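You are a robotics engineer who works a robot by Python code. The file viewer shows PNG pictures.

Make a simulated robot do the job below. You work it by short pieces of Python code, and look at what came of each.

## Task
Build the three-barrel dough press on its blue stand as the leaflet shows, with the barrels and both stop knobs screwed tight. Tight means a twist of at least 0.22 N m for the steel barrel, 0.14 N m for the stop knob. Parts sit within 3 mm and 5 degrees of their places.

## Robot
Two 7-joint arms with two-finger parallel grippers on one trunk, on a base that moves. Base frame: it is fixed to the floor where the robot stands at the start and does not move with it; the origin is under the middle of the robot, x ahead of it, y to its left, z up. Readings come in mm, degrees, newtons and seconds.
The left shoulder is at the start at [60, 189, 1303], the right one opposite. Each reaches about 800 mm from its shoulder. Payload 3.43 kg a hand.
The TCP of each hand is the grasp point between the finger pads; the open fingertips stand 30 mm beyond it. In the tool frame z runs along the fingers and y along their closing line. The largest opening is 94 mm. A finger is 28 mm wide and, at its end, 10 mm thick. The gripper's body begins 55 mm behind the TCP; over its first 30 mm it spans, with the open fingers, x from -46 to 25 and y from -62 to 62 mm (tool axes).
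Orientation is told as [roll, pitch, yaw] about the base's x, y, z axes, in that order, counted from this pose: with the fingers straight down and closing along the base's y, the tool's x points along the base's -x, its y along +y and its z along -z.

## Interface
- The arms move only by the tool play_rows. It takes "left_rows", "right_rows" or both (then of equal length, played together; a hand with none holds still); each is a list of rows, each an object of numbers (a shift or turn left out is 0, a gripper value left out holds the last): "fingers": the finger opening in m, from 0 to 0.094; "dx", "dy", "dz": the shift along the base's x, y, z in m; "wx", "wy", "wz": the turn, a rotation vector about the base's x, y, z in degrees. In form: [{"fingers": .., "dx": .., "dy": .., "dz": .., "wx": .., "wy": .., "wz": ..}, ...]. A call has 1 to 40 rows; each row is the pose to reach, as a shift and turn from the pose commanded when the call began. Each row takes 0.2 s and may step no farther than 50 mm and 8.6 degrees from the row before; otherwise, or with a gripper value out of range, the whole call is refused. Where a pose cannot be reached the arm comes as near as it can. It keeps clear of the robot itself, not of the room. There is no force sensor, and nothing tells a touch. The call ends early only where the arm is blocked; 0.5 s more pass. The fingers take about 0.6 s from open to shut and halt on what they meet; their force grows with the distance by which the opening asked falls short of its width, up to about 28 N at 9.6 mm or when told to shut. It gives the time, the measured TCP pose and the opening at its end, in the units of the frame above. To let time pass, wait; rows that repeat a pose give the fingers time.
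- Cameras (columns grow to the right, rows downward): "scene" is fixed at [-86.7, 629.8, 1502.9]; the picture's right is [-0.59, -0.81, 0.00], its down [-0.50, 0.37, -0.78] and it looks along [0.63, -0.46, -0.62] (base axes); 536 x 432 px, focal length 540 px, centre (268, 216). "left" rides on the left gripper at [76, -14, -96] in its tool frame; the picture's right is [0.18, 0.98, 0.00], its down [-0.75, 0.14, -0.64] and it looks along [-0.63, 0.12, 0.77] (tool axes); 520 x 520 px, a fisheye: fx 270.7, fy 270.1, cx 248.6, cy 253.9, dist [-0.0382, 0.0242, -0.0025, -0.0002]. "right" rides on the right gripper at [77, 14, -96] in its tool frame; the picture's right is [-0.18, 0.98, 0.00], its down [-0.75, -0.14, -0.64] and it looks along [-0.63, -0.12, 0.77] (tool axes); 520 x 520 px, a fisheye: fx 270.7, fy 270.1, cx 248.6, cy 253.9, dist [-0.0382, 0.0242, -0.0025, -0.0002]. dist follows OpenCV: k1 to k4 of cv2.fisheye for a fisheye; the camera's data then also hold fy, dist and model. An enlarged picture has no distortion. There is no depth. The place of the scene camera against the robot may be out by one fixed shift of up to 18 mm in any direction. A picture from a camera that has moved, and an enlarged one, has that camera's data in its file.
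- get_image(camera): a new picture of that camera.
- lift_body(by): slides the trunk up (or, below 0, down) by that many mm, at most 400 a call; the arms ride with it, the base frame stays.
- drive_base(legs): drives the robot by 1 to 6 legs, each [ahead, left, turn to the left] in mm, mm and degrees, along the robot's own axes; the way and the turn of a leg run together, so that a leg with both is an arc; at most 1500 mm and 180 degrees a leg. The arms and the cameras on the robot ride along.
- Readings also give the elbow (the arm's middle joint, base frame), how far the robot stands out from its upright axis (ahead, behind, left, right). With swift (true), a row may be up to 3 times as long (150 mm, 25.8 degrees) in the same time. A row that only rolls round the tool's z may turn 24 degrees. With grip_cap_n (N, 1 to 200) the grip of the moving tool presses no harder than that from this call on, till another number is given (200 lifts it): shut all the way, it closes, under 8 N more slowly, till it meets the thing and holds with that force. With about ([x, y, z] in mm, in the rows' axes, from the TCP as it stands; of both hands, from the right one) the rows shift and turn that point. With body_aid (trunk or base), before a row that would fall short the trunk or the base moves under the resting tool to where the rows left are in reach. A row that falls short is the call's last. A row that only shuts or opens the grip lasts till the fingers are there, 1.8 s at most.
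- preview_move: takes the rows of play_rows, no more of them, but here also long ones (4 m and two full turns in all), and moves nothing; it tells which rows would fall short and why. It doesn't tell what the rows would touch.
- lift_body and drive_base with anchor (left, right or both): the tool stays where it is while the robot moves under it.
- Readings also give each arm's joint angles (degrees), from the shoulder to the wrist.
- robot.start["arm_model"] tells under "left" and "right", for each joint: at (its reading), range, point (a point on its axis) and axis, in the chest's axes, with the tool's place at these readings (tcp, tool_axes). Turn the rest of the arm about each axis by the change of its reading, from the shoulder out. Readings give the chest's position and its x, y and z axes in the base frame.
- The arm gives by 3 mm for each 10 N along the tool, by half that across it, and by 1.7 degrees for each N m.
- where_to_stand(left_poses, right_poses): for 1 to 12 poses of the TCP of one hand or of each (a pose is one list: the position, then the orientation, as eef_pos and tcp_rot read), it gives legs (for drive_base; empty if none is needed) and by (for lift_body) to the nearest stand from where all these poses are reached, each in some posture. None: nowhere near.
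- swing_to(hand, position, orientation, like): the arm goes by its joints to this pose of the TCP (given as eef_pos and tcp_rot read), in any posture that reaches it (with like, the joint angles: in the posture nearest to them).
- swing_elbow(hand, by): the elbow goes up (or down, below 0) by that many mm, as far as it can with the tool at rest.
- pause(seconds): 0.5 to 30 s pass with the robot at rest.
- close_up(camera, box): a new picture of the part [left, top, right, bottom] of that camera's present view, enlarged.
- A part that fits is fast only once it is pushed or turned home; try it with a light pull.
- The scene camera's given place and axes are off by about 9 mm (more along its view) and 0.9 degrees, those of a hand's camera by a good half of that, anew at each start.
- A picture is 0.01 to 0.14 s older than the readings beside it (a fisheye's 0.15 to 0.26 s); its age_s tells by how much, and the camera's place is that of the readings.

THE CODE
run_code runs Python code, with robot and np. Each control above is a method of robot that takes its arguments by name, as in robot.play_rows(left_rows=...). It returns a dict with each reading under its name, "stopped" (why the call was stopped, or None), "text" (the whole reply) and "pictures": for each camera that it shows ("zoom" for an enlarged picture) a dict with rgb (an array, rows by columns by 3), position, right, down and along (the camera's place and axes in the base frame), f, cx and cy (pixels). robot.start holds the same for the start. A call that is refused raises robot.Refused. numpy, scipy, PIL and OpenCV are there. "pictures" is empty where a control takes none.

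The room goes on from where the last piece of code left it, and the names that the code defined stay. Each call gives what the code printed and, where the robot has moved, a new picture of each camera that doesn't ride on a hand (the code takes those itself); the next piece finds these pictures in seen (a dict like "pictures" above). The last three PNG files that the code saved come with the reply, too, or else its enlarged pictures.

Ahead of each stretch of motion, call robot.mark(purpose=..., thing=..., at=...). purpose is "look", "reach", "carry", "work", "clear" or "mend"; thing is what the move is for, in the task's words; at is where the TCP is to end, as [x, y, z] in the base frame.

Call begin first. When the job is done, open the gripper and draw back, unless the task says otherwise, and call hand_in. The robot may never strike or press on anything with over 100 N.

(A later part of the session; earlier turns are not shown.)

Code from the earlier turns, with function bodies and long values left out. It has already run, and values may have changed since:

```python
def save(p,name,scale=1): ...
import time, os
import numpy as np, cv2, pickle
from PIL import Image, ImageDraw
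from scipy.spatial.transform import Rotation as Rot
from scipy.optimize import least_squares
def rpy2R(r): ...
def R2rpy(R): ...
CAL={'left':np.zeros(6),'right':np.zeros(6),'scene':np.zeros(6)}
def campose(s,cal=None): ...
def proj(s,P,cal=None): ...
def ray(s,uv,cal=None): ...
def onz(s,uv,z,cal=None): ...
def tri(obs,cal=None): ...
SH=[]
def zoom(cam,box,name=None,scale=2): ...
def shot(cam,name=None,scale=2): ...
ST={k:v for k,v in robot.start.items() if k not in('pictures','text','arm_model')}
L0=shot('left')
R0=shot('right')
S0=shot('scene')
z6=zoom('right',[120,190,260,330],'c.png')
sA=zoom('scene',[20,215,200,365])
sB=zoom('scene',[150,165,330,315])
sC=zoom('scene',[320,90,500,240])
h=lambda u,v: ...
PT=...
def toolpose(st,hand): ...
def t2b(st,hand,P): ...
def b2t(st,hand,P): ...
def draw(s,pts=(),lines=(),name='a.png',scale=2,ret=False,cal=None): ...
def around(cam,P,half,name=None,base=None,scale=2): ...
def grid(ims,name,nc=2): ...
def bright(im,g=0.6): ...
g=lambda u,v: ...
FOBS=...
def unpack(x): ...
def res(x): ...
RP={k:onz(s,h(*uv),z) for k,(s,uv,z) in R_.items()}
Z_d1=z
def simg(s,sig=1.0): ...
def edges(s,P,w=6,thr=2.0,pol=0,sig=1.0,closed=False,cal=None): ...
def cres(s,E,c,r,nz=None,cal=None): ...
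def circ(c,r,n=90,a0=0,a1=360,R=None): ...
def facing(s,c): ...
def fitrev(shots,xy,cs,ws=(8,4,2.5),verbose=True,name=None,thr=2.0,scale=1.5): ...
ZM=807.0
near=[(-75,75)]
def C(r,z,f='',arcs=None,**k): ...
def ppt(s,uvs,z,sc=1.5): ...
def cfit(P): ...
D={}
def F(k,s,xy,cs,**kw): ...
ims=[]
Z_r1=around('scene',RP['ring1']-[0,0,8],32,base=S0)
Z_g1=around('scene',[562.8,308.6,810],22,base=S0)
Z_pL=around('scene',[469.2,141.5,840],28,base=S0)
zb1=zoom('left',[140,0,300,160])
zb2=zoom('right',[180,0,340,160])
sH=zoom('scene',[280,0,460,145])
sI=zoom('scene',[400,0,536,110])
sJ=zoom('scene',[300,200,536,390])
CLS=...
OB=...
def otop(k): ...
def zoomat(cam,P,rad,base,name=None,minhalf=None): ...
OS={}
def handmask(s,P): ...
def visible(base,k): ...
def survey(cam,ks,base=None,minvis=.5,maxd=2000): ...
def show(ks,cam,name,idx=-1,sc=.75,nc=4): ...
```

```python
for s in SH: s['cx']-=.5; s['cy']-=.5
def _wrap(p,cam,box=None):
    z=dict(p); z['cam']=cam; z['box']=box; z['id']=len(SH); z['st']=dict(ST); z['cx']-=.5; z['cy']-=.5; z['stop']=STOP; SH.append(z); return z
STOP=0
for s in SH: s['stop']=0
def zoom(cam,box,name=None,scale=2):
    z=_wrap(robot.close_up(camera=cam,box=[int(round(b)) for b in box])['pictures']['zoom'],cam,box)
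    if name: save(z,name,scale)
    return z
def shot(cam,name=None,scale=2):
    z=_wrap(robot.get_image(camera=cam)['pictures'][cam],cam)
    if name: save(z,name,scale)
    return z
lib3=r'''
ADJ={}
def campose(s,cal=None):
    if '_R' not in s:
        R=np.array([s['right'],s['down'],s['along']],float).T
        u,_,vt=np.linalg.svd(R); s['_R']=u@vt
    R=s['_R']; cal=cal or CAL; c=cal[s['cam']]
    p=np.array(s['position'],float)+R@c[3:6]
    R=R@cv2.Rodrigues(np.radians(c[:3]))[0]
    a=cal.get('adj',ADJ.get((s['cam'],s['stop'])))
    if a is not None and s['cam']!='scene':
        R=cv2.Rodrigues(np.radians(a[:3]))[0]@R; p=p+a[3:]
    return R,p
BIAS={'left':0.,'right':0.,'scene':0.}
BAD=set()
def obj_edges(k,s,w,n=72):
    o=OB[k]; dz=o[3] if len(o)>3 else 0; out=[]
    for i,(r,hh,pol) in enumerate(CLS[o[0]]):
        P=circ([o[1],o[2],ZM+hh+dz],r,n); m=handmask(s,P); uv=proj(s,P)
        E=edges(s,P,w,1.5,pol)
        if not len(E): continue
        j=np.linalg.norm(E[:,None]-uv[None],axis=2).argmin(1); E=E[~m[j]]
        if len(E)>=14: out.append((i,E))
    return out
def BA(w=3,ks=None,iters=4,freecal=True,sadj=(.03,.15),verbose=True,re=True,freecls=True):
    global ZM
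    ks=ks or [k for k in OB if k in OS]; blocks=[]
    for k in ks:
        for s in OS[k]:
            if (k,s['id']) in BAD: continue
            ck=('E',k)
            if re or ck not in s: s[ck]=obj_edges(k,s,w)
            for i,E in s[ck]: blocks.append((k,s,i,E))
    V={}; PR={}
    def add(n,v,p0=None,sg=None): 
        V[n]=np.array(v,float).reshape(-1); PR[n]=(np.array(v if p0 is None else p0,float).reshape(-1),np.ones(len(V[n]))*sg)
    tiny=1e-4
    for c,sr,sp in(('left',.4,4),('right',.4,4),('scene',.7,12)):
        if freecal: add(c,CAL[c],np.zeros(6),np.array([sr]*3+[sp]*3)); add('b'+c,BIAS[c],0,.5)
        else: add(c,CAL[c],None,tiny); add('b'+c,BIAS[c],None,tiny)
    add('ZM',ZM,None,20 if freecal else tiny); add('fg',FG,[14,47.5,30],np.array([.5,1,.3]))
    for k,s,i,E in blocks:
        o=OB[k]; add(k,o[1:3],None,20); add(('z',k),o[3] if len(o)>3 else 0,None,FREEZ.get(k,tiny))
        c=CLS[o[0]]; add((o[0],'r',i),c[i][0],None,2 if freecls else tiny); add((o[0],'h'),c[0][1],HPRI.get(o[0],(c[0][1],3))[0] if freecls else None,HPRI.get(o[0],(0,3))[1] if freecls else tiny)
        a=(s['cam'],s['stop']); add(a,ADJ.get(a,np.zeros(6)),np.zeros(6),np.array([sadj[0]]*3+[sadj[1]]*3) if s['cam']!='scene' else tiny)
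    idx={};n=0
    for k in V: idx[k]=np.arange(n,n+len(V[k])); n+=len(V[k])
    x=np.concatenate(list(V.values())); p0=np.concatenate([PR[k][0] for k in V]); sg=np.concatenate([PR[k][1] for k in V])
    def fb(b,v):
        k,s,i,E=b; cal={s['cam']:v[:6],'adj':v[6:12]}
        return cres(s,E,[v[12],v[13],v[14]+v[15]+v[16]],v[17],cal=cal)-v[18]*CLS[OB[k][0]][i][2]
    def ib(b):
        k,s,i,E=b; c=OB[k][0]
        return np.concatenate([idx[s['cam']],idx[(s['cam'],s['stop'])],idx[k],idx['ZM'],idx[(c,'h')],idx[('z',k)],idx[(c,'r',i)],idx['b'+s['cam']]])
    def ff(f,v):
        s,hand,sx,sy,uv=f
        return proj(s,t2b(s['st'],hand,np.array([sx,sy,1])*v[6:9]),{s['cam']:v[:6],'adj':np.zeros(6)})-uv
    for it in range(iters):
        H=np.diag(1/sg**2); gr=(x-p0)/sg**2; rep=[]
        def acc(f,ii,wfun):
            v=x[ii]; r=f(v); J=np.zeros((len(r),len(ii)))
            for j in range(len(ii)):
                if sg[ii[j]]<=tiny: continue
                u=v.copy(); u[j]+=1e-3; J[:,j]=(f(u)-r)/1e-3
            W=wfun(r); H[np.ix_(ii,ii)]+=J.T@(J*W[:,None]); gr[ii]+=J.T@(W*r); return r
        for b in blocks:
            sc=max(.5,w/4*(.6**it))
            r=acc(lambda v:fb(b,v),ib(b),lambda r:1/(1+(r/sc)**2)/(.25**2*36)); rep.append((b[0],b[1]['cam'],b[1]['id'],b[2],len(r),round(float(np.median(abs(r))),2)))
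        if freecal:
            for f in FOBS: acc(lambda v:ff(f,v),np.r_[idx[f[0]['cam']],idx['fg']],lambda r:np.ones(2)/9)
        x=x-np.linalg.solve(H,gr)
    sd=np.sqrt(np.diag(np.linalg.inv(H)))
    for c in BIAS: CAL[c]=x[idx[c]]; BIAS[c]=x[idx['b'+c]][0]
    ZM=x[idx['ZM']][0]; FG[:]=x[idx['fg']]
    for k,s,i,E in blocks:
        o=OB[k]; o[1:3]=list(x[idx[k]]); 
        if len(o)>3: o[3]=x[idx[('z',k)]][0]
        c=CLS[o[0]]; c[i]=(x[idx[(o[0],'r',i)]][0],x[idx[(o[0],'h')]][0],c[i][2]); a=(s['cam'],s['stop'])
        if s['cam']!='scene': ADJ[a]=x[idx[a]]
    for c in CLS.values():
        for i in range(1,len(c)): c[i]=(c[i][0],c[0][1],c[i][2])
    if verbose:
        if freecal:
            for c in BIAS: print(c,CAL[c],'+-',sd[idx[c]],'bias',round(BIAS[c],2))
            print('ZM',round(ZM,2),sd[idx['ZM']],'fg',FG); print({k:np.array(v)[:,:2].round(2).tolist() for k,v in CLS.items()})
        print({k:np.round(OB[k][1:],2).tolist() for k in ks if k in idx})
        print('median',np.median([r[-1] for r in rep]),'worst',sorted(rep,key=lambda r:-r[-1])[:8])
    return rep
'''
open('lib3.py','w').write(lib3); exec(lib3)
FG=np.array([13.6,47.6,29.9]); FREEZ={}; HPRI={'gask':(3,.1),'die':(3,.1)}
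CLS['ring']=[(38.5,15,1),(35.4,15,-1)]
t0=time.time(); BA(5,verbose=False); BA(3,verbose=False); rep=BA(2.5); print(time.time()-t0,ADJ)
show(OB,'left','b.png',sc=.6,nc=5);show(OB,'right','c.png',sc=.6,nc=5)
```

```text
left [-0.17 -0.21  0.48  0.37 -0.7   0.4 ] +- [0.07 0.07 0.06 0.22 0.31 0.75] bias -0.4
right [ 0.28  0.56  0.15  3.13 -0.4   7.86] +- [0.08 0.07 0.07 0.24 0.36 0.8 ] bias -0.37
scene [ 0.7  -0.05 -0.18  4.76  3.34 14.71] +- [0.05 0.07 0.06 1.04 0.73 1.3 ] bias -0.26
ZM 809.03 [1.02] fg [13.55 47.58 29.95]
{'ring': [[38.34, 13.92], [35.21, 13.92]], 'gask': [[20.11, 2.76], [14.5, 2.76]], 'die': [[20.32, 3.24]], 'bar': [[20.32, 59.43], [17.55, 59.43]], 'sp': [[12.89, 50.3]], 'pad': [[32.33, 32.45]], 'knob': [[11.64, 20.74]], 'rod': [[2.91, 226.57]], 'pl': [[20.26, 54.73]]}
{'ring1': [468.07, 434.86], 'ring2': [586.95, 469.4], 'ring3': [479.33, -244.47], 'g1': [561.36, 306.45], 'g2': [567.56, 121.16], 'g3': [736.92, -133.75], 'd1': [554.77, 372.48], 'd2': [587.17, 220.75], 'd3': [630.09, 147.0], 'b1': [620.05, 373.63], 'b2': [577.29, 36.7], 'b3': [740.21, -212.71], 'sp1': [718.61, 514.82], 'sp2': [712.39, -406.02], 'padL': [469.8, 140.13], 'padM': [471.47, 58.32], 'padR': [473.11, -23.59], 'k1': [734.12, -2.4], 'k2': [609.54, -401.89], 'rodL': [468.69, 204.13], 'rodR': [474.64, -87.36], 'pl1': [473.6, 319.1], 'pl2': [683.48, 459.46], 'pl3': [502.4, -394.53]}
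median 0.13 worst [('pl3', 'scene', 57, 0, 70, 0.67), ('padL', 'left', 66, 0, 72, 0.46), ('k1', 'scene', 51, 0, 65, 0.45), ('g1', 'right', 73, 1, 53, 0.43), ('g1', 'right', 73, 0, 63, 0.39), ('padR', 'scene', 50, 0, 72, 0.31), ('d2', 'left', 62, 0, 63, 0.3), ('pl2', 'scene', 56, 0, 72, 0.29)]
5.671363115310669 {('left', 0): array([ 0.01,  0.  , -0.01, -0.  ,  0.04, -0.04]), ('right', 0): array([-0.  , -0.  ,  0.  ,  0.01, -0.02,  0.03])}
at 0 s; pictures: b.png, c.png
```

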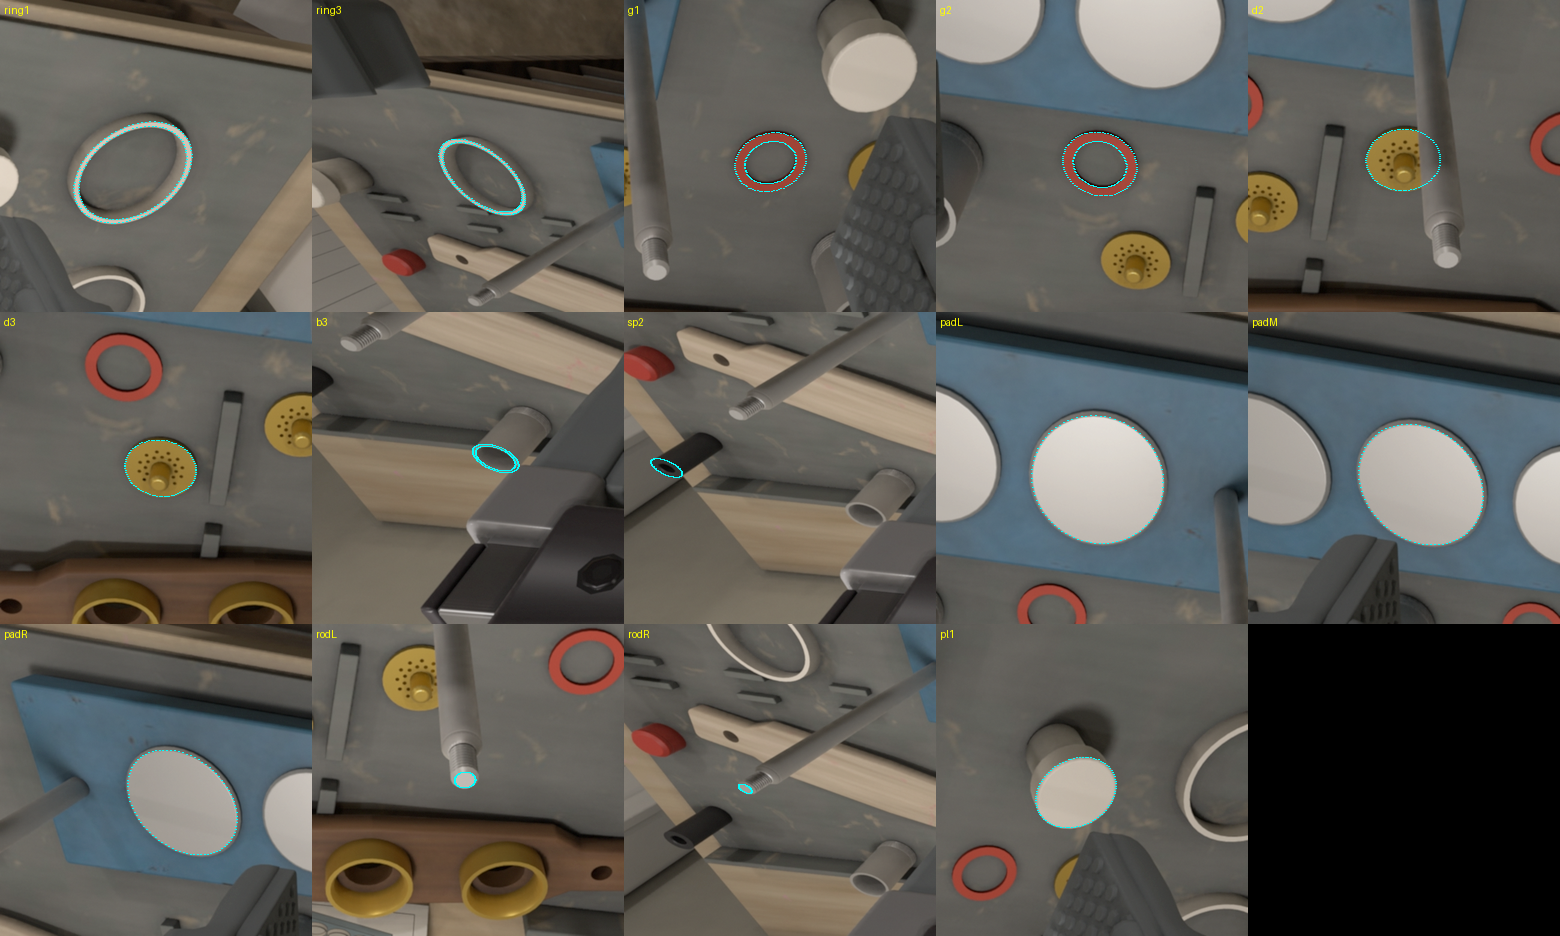

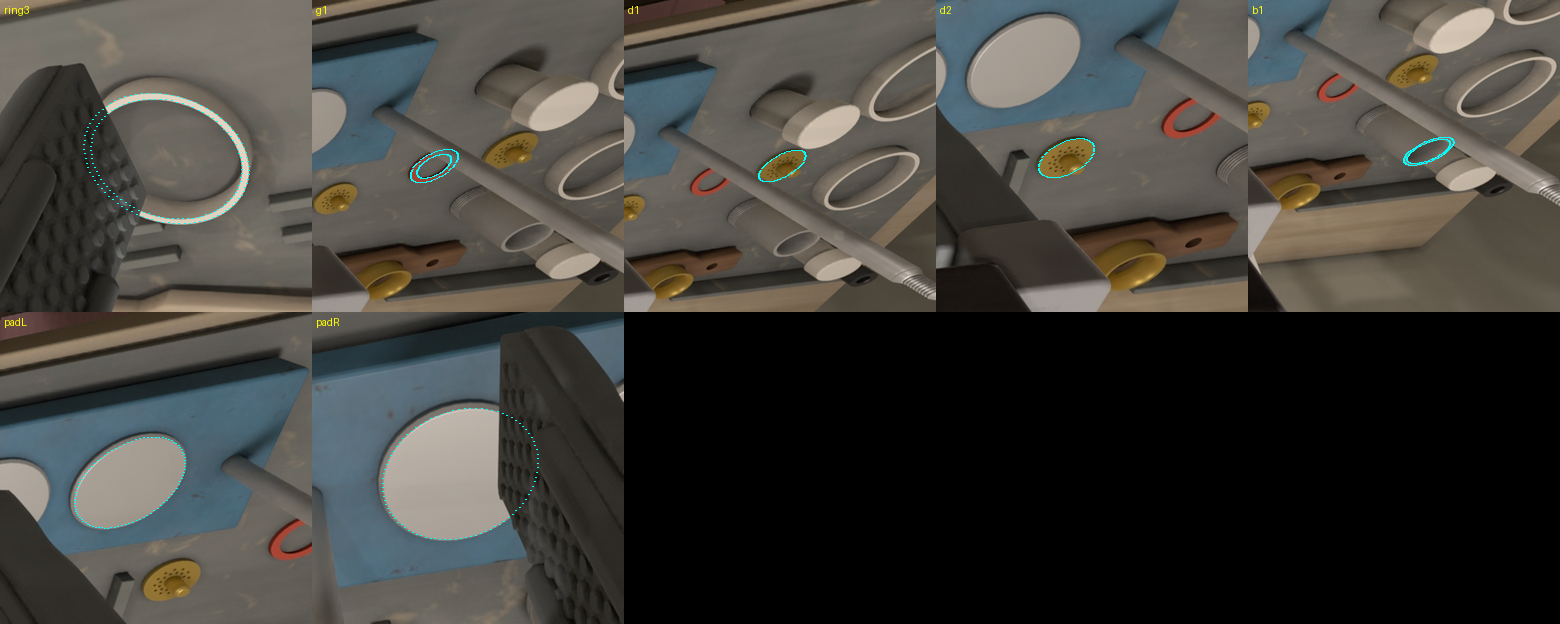

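```python
BB=[zoomat('scene',P,40,S0) for P in([703,358,825],[712,294,842],[724,208,845],[735,126,848],[738,62,833])]
TB=[zoomat('scene',P,40,S0) for P in([668,-42,830],[630,-180,826],[590,-320,823])]
BBl=[zoomat('left',P,45,L0) for P in([703,358,825],[712,294,842],[724,208,845],[735,126,848],[738,62,833])]
TBl=[zoomat('left',[590,-320,823],40,L0)]; TBr=[zoomat('right',P,40,R0) for P in([668,-42,830],[590,-320,823])]; BBr=[zoomat('right',[703,358,825],40,R0)]
grid([bright(draw(z,ret=True,scale=1),.8) for z in BB+TB],'a.png',3)
grid([bright(draw(z,ret=True,scale=1),.8) for z in BBl+TBl+TBr+BBr],'b.png',3)
```

```text
at 0 s; pictures: a.png, b.png
```

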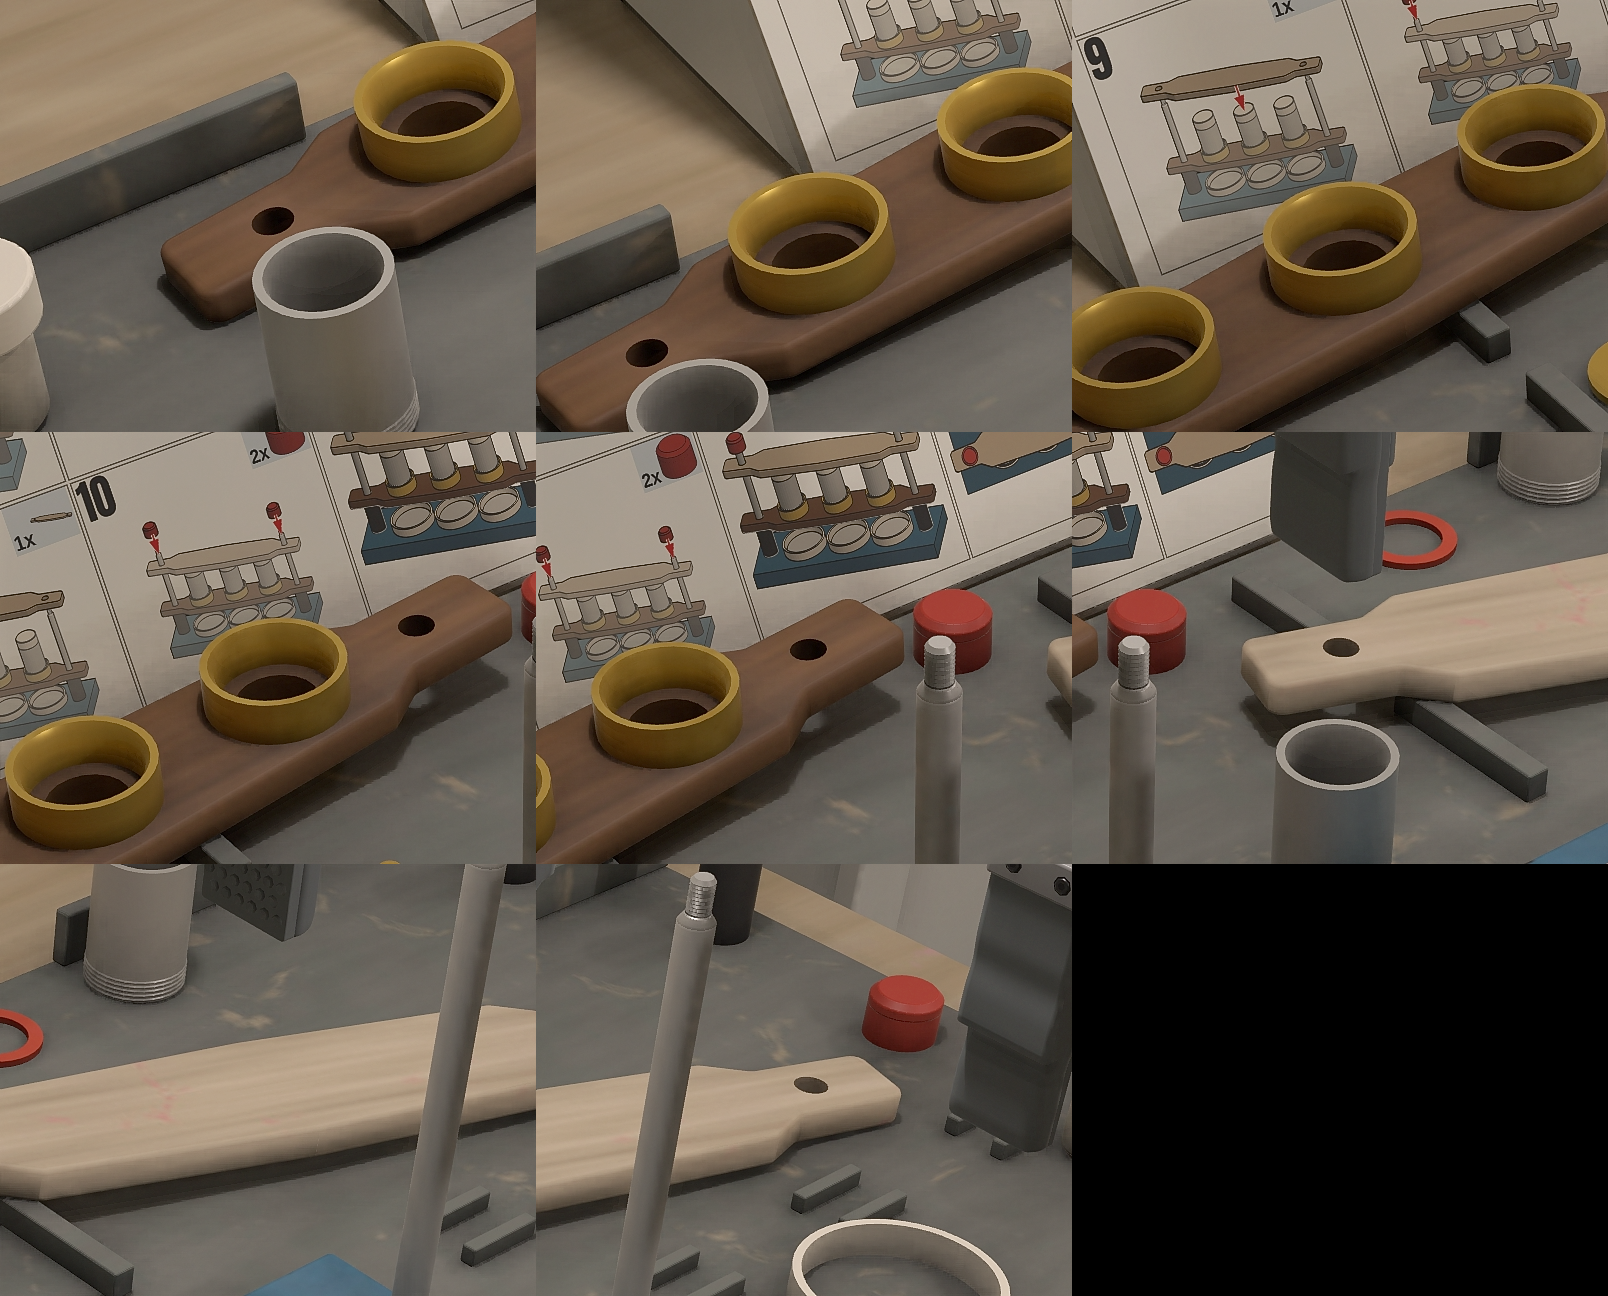

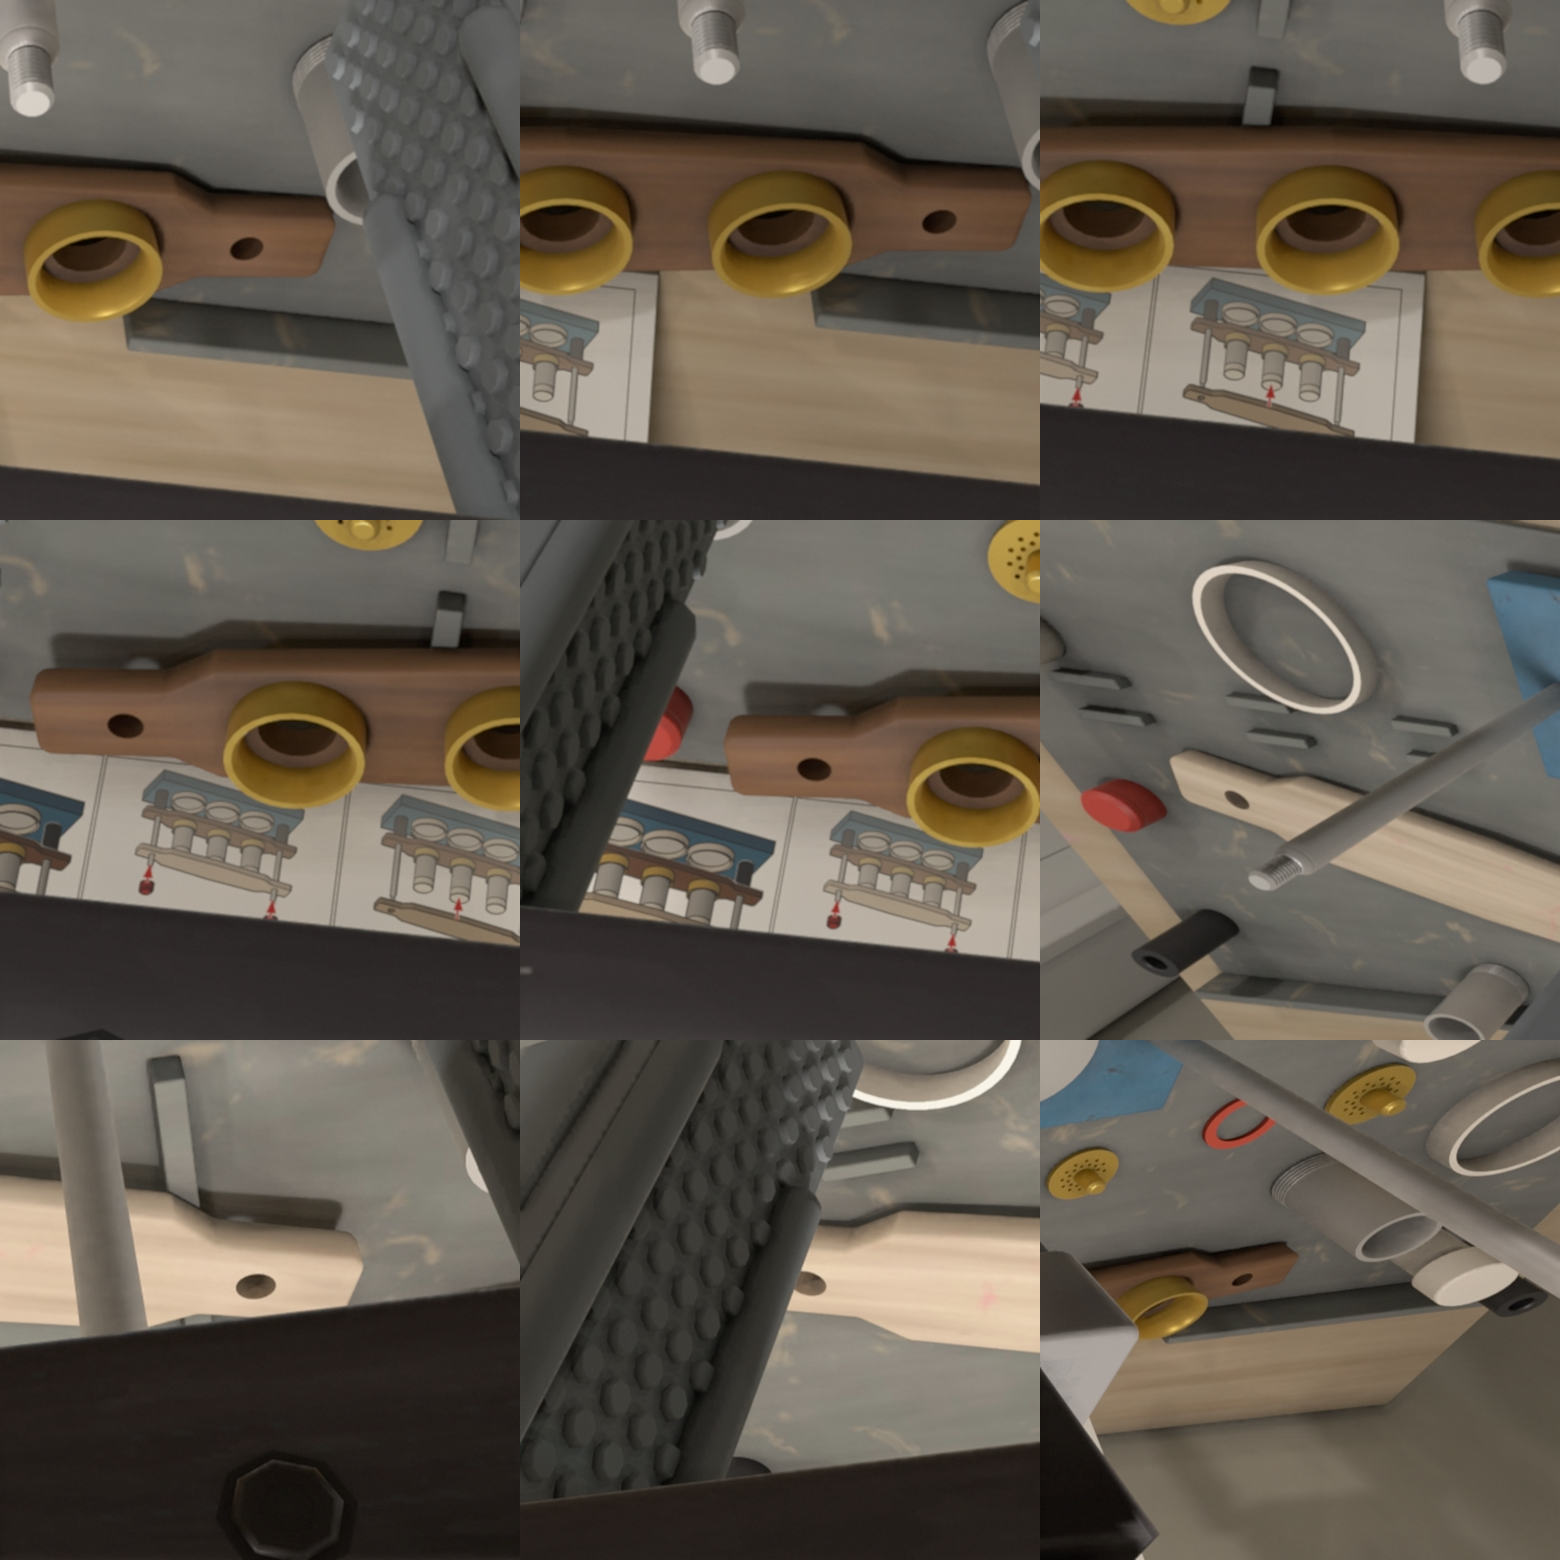

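```python
lib4=r'''
def fitrigid(shots,p,R,cs,ws=(6,4,2.5),prior=(5,5),verbose=True,shape=None,mask=True,scale=1,minE=10,thr=1.5):
    """cs(shape)-> list of (centre in body, r, pol[, arcs]); body z is the circles' normal"""
    p=np.array(p,float); p0=p.copy(); R0=R.copy(); sh=np.array(shape if shape is not None else [],float); sh0=sh.copy(); rv=np.zeros(3)
    for w in ws:
        O=[]
        for s in shots:
            for i,c in enumerate(cs(sh)):
                cc=p+R@np.array(c[0],float)
                if (cc-campose(s)[1])@campose(s)[0][:,2]<20: continue
                cb=(campose(s)[1]-cc)@R; f=np.degrees(np.arctan2(cb[1],cb[0]))
                for a in (c[3] if len(c)>3 else [(-180,180)]):
                    P=circ(cc,c[1],max(12,int((a[1]-a[0])/5)),f+a[0],f+a[1],R=R); E=edges(s,P,w,thr,c[2])
                    if len(E) and mask:
                        m=handmask(s,P); j=np.linalg.norm(E[:,None]-proj(s,P)[None],axis=2).argmin(1); E=E[~m[j]]
                    if len(E)>=minE: O.append((s,i,E))
        def rs(x,pr=True):
            Rr=cv2.Rodrigues(np.radians(x[3:6]))[0]@R0; C=cs(x[6:])
            r=[cres(s,E,x[:3]+Rr@np.array(C[i][0],float),C[i][1],Rr[:,2])-BIAS[s['cam']]*C[i][2] for s,i,E in O]
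            if not pr: return r
            r=np.concatenate(r); sc=max(.5,w/4); r=np.sign(r)*sc*np.sqrt(np.log1p((r/sc)**2))/1.5
            return np.r_[r,(x[:3]-p0)/prior[0],x[3:6]/prior[1],(x[6:]-sh0)/2]
        so=least_squares(rs,np.r_[p,rv,sh]); p=so.x[:3]; rv=so.x[3:6]; sh=so.x[6:]; R=cv2.Rodrigues(np.radians(rv))[0]@R0
    if verbose:
        print('p',p,'eul',Rot.from_matrix(R).as_euler('xyz',degrees=True),'shape',sh,'sd',np.sqrt(np.diag(np.linalg.inv(so.jac.T@so.jac)))[:6])
        print([(s['cam'][0],i,len(E),round(float(np.median(abs(r))),2)) for (s,i,E),r in zip(O,rs(so.x,False))])
    ims=[]
    for s in shots:
        Ls=[]
        for c in cs(sh):
            cc=p+R@np.array(c[0],float); cb=(campose(s)[1]-cc)@R; f=np.degrees(np.arctan2(cb[1],cb[0]))
            if (cc-campose(s)[1])@campose(s)[0][:,2]<20: continue
            for a in (c[3] if len(c)>3 else [(-180,180)]): Ls.append(circ(cc,c[1],max(12,int((a[1]-a[0])/4)),f+a[0],f+a[1],R=R))
        ims.append(bright(draw(s,lines=Ls,ret=True,scale=scale),.8))
    return p,R,sh,ims
def frame2(a,b):
    y=np.array(a,float)-b; y/=np.linalg.norm(y); x=np.cross(y,[0,0,1]); x/=np.linalg.norm(x); return (np.array(a)+b)/2,np.c_[x,y,np.cross(x,y)]
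'''
open('lib4.py','w').write(lib4); exec(lib4)
a,e=tri([(BB[0],(272,220)),(BBl[0],(246,248))]); b,e2=tri([(BB[4],(808-536,649-432)),(BBl[3],(125,725-520))]); print(a,b,e,e2,np.linalg.norm(a-b))
sk,e=tri([(BB[2],(1340-1072,232)),(BBl[2],(1327-1040,247))]); print(sk,e)
p,R=frame2(a,b)
def bbc(sh): return [([0,146*s_*sh[4]/146,0],sh[0],-1) for s_ in(1,-1)]+[([0,y*sh[5],sh[1]],r,pol) for y in(1,0,-1) for r,pol in((sh[2],1),(sh[3],0))]
BBp,BBR,BBs,ims=fitrigid(BB+BBl,p,R,bbc,shape=[6.7,17,26.5,23.6,146,82],ws=(4,3,2)); grid(ims,'a.png',4)
a,e=tri([(TB[0],(1341-1072,647-432)),(TBr[0],(255,1286-1040))]); b,e2=tri([(TB[2],(811-536,1085-864)),(TBl[0],(1236-1040,799-520))]); print(a,b,e,e2,np.linalg.norm(a-b))
p,R=frame2(a,b)
def tbc(sh): return [([0,s_*sh[1],0],sh[0],-1) for s_ in(1,-1)]
TBp,TBR,TBs,ims=fitrigid(TB+TBl+TBr,p,R,tbc,shape=[6.7,146],ws=(4,3,2),prior=(5,1))
def ortho(s,p,R,xr,yr,res=4):
    xs=np.arange(xr[0],xr[1],1/res); ys=np.arange(yr[0],yr[1],1/res); Y,X=np.meshgrid(ys,xs)
    uv=proj(s,p+X[...,None]*R[:,0]+Y[...,None]*R[:,1]).astype(np.float32)
    im=bright(Image.fromarray(cv2.remap(s['rgb'],uv[...,0],uv[...,1],cv2.INTER_CUBIC)),.8); d=ImageDraw.Draw(im)
    for x in range(-100,100,10):
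        if xr[0]<=x<xr[1]: d.line([0,(x-xr[0])*res,12,(x-xr[0])*res],fill=(0,255,0)); d.text((14,(x-xr[0])*res-5),str(x),fill=(255,255,0))
    for y in range(-200,200,20):
        if yr[0]<=y<yr[1]: d.line([(y-yr[0])*res,0,(y-yr[0])*res,12],fill=(0,255,0)); d.text(((y-yr[0])*res-5,14),str(y),fill=(255,255,0))
    return im
sBB=zoomat('scene',BBp,150,S0); sTB=zoomat('scene',TBp,150,S0); lBB=zoomat('left',BBp,190,L0)
grid([ortho(sBB,BBp,BBR,(-55,55),(-190,190)),ortho(lBB,BBp,BBR,(-55,55),(-190,190)),ortho(sTB,TBp,TBR,(-55,55),(-190,190))],'b.png',1)
```

```text
[701.55 358.44 824.54] [727.07  68.33 841.42] [0.15, 0.15] [0.11, 0.11] 291.7129557975861
[714.89 214.24 848.29] [0.59, 0.59]
p [714.33 213.41 833.  ] eul [-3.31  0.34  5.06] shape [  6.71  16.99  25.82  22.99 145.86  81.92] sd [0.06 0.02 0.06 0.03 0.09 0.03]
[('s', 0, 72, 0.15), ('s', 2, 53, 0.12), ('s', 3, 72, 0.18), ('s', 0, 72, 0.14), ('s', 2, 55, 0.12), ('s', 3, 72, 0.18), ('s', 4, 45, 0.14), ('s', 5, 58, 0.16), ('s', 2, 46, 0.11), ('s', 3, 58, 0.18), ('s', 4, 61, 0.12), ('s', 5, 72, 0.16), ('s', 6, 65, 0.13), ('s', 7, 72, 0.11), ('s', 1, 72, 0.1), ('s', 4, 64, 0.13), ('s', 5, 72, 0.16), ('s', 6, 66, 0.14), ('s', 7, 72, 0.11), ('s', 1, 72, 0.09), ('s', 4, 13, 0.1), ('s', 6, 66, 0.14), ('s', 7, 72, 0.12), ('l', 0, 72, 0.16), ('l', 2, 55, 0.12), ('l', 3, 72, 0.58), ('l', 0, 72, 0.08), ('l', 2, 53, 0.09), ('l', 3, 71, 0.43), ('l', 4, 33, 0.09), ('l', 5, 52, 0.41), ('l', 2, 22, 0.25), ('l', 3, 40, 0.45), ('l', 4, 51, 0.11), ('l', 5, 72, 0.36), ('l', 6, 49, 0.09), ('l', 7, 62, 0.26), ('l', 1, 72, 0.15), ('l', 4, 26, 0.27), ('l', 5, 38, 0.4), ('l', 6, 61, 0.13), ('l', 7, 72, 0.23), ('l', 1, 72, 0.16), ('l', 6, 54, 0.1), ('l', 7, 72, 0.21)]
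[663.43 -38.07 835.7 ] [ 587.2  -319.3   824.17] [0.18, 0.18] [0.11, 0.11] 291.6097789578894
p [ 625.55 -178.6   829.88] eul [  2.26   0.27 -15.1 ] shape [  6.7  145.81] sd [0.18 0.19 0.17 0.19 0.65 0.09]
[('s', 0, 72, 0.23), ('s', 1, 72, 0.12), ('l', 1, 72, 0.15), ('r', 0, 56, 0.59), ('r', 1, 22, 0.29)]
at 0 s; pictures: b.png
```

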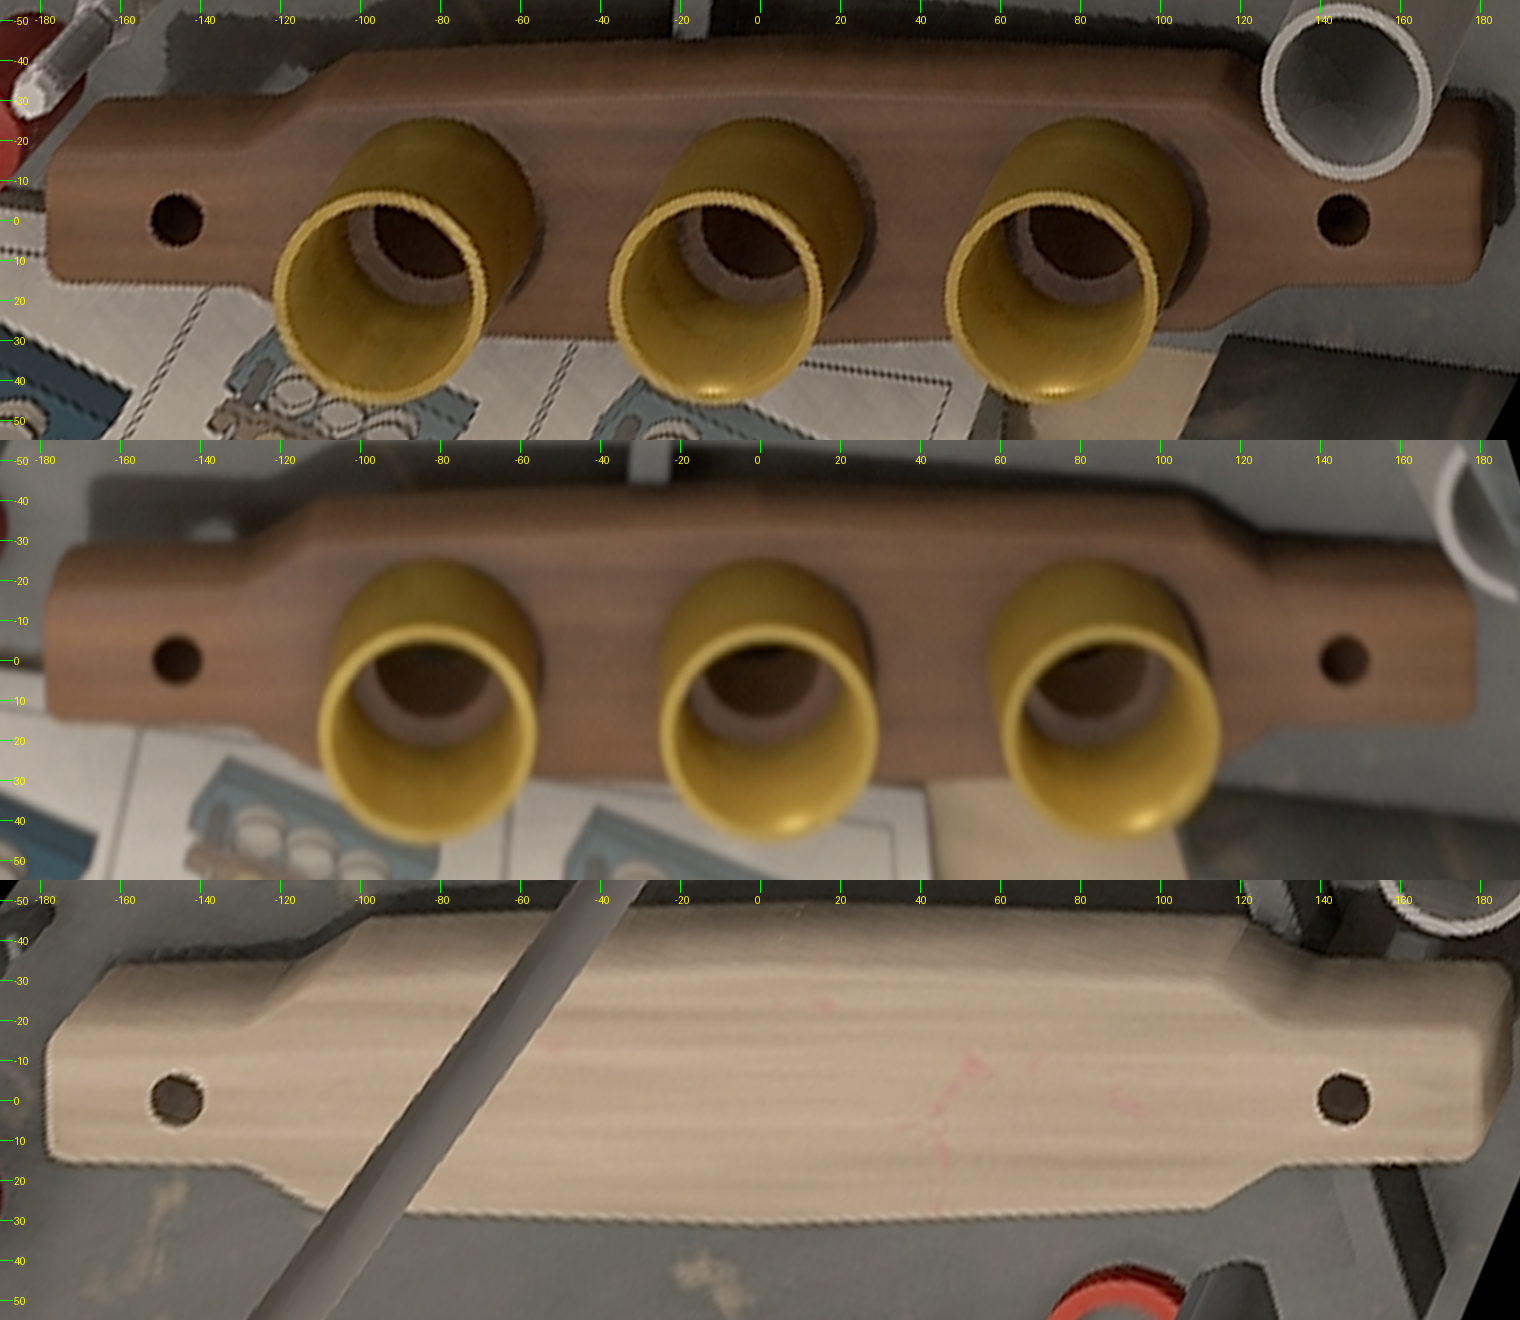

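```python
def boxl(lo,hi,R=None,c=None,n=30):
    lo=np.array(lo,float);hi=np.array(hi,float);L=[]
    for ax in range(3):
        o=[i for i in range(3) if i!=ax]
        for a in(0,1):
            for b in(0,1):
                P=np.zeros((n,3)); P[:,ax]=np.linspace(lo[ax],hi[ax],n); P[:,o[0]]=(lo,hi)[a][o[0]]; P[:,o[1]]=(lo,hi)[b][o[1]]
                L.append(P if R is None else P@R.T+c)
    return L
def camtool(hand,s):
    R,p=campose(s); Rt,pt=toolpose(s['st'],hand); return Rt.T@R,Rt.T@(p-pt)
CT={'left':camtool('left',L0),'right':camtool('right',R0)}; print(CT)
def handlines(hand,w=94):
    L=boxl([-14,w/2,5],[14,w/2+10,30])+boxl([-14,w/2,-52],[14,w/2+15,5])+boxl([-14,-w/2-10,5],[14,-w/2,30])
    L+=boxl([-22,-50,-74],[22,50,-55])+boxl([-25,-47,-105],[25,47,-74])+boxl([-46,-25,-105],[-25,25,-70])
    L+=[circ([0,0,z],r) for z,r in((-107,34),(-122,37),(-134,37),(-150,40),(-165,40))]
    L+=boxl([-13,-13,-27],[13,13,0],*CT[hand])
    return L
ims=[]
for s,hand in((sH,'left'),(sI,'right')):
    ims.append(bright(draw(s,lines=[t2b(s['st'],hand,l) for l in handlines(hand)],ret=True,scale=2)))
ims[0].save('a.png'); ims[1].save('b.png')
z=zoom('left',[0,60,110,170]); bright(draw(z,lines=[t2b(z['st'],'right',l) for l in handlines('right')],ret=True,scale=1.5)).save('c.png')
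```

```text
{'left': (array([[ 0.17, -0.75, -0.63],
       [ 0.98,  0.13,  0.11],
       [-0.  , -0.64,  0.77]]), array([ 76.97, -13.48, -94.17])), 'right': (array([[-0.18, -0.76, -0.63],
       [ 0.98, -0.14, -0.11],
       [-0.01, -0.64,  0.77]]), array([ 72.42,  16.47, -91.61]))}
at 0 s; pictures: a.png, b.png, c.png
```

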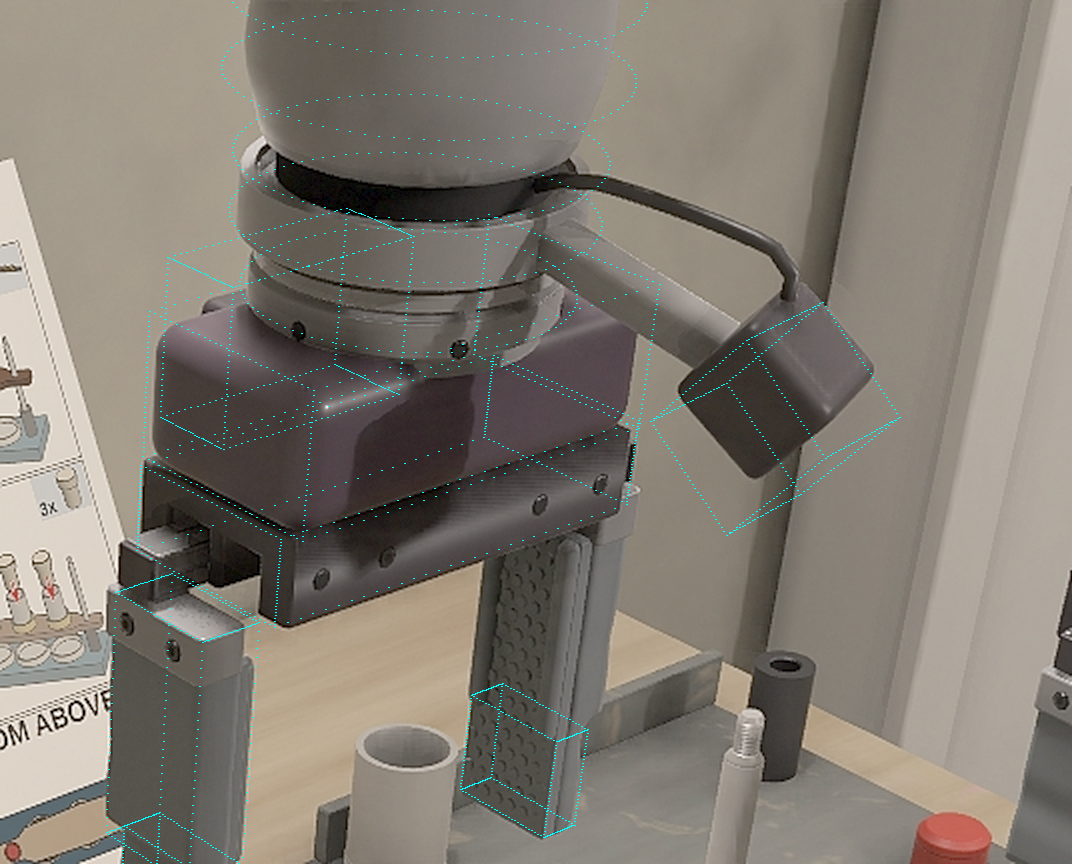

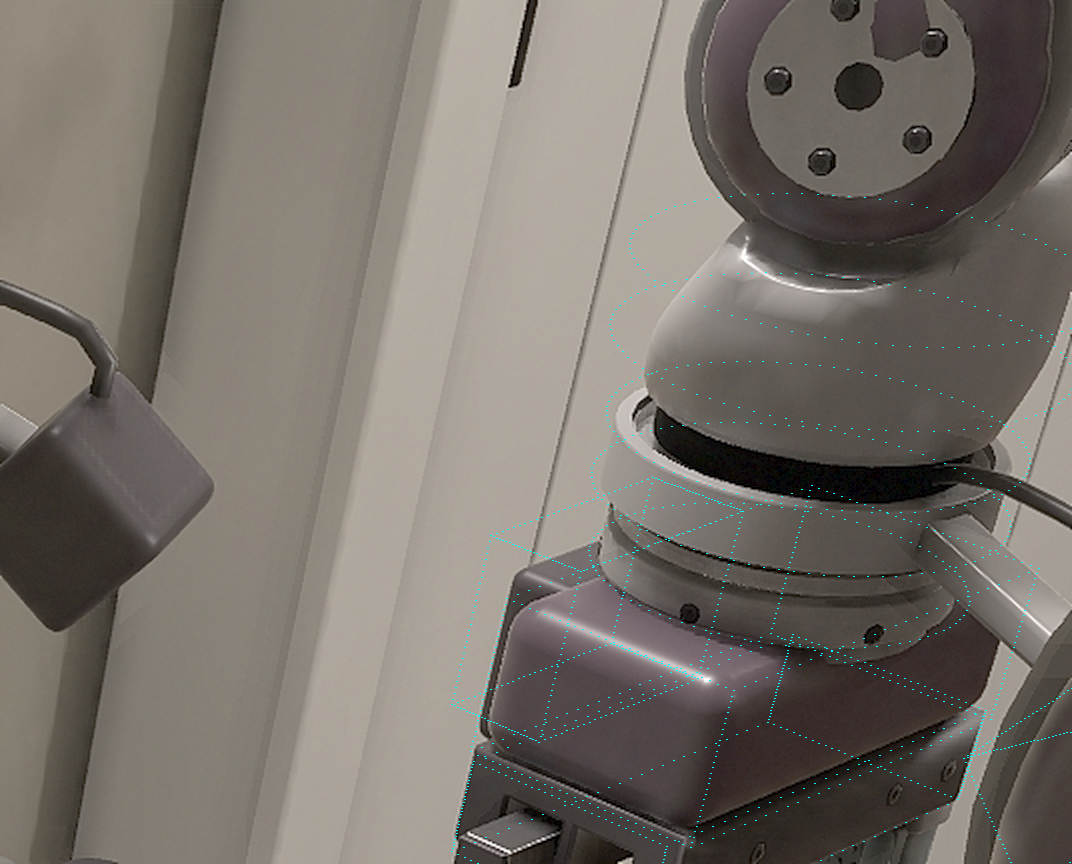

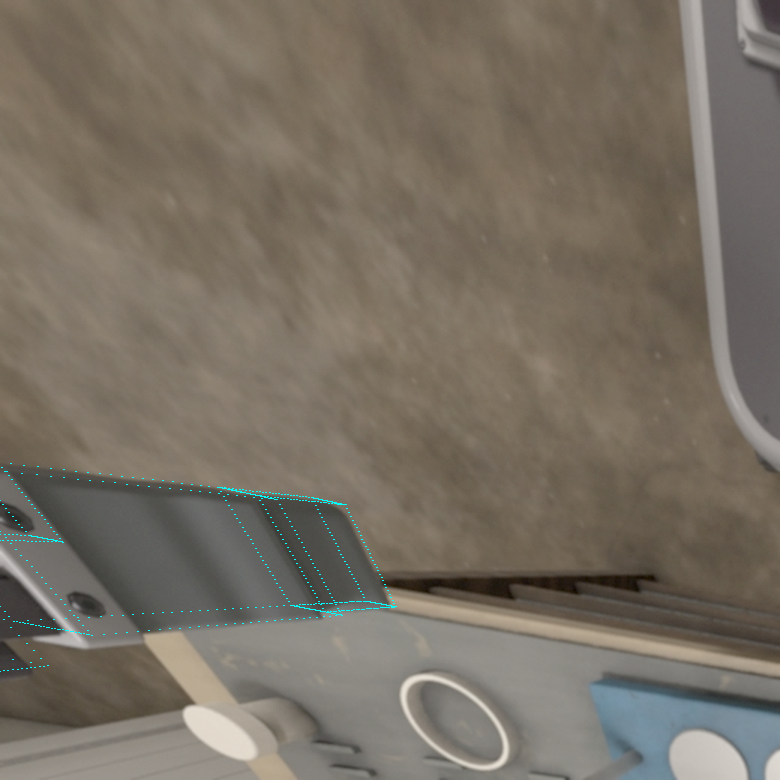

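```python
def plane(s,a,b):
    p,d=ray(s,np.array([a,b],float)); n=np.cross(d[0],d[1]); n/=np.linalg.norm(n); return n,n@p
n1,c1=plane(BBl[2],(386,275),(375,440)); n2,c2=plane(S0,(164,200),(116,68))
for z in(810,900,1000): print('leaflet edge',np.linalg.solve([n1,n2,[0,0,1]],[c1,c2,z]))
for uv in((116,68),(284,27)):
    p,d=ray(S0,np.array(uv,float)); print(p,d)
print('ribs',[onz(z6,np.array(h(*uv)),ZM+5).round(0) for uv in((657,458),(790,435),(683,525),(813,503),(435,500),(467,560))])
print('fence',[onz(sA,np.array(h(*uv)),ZM).round(0) for uv in((40,338),(730,52))],onz(sA,np.array(h(722,5)),ZM+25), [onz(sC,np.array(h(*uv)),ZM).round(0) for uv in((103,316),(478,160))])
print('ribs big',[onz(sB,np.array(h(*uv)),ZM+8).round(0) for uv in((492,327),(613,432),(455,292))],[onz(sC,np.array(h(*uv)),ZM+8).round(0) for uv in((157,612),)],onz(TB[0],np.array((1238-1072,580-432.)),ZM+8))
for k in('cFL','cFR','cBL','cBR'): print(k,tri(PT[k]))
pv=robot.preview_move(left_rows=[dict(dx=.09,dy=.27,dz=-.23,wz=90)]); print(pv['text'])
```

```text
leaflet edge [767.26 263.25 810.  ]
leaflet edge [819.82 264.04 900.  ]
leaflet edge [ 878.22  264.91 1000.  ]
[ -81.88  620.42 1491.12] [ 0.87 -0.31 -0.37]
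[ -81.88  620.42 1491.12] [ 0.75 -0.58 -0.32]
ribs [array([ 521., -207.,  814.]), array([ 520., -173.,  814.]), array([ 543., -207.,  814.]), array([ 542., -173.,  814.]), array([ 523., -265.,  814.]), array([ 544., -264.,  814.])]
fence [array([748., 563., 809.]), array([753., 325., 809.])] [747.46 326.59 834.03] [array([ 764., -197.,  809.]), array([ 769., -434.,  809.])]
ribs big [array([646., 181., 817.]), array([575., 179., 817.]), array([670., 181., 817.])] [array([580., -60., 817.])] [743.88 -54.15 817.03]
cFL (array([413.85, 225.31, 835.46]), [0.57, 0.54, 0.86])
cFR (array([ 421.79, -111.33,  834.13]), [0.71, 0.33, 0.51])
cBL (array([520.17, 228.63, 836.02]), [0.33, 1.28, 1.57])
cBR (array([ 528.6 , -108.88,  834.89]), [0.53, 0.17, 0.36])
every row is in reach
at 0 s; pictures: scene
```

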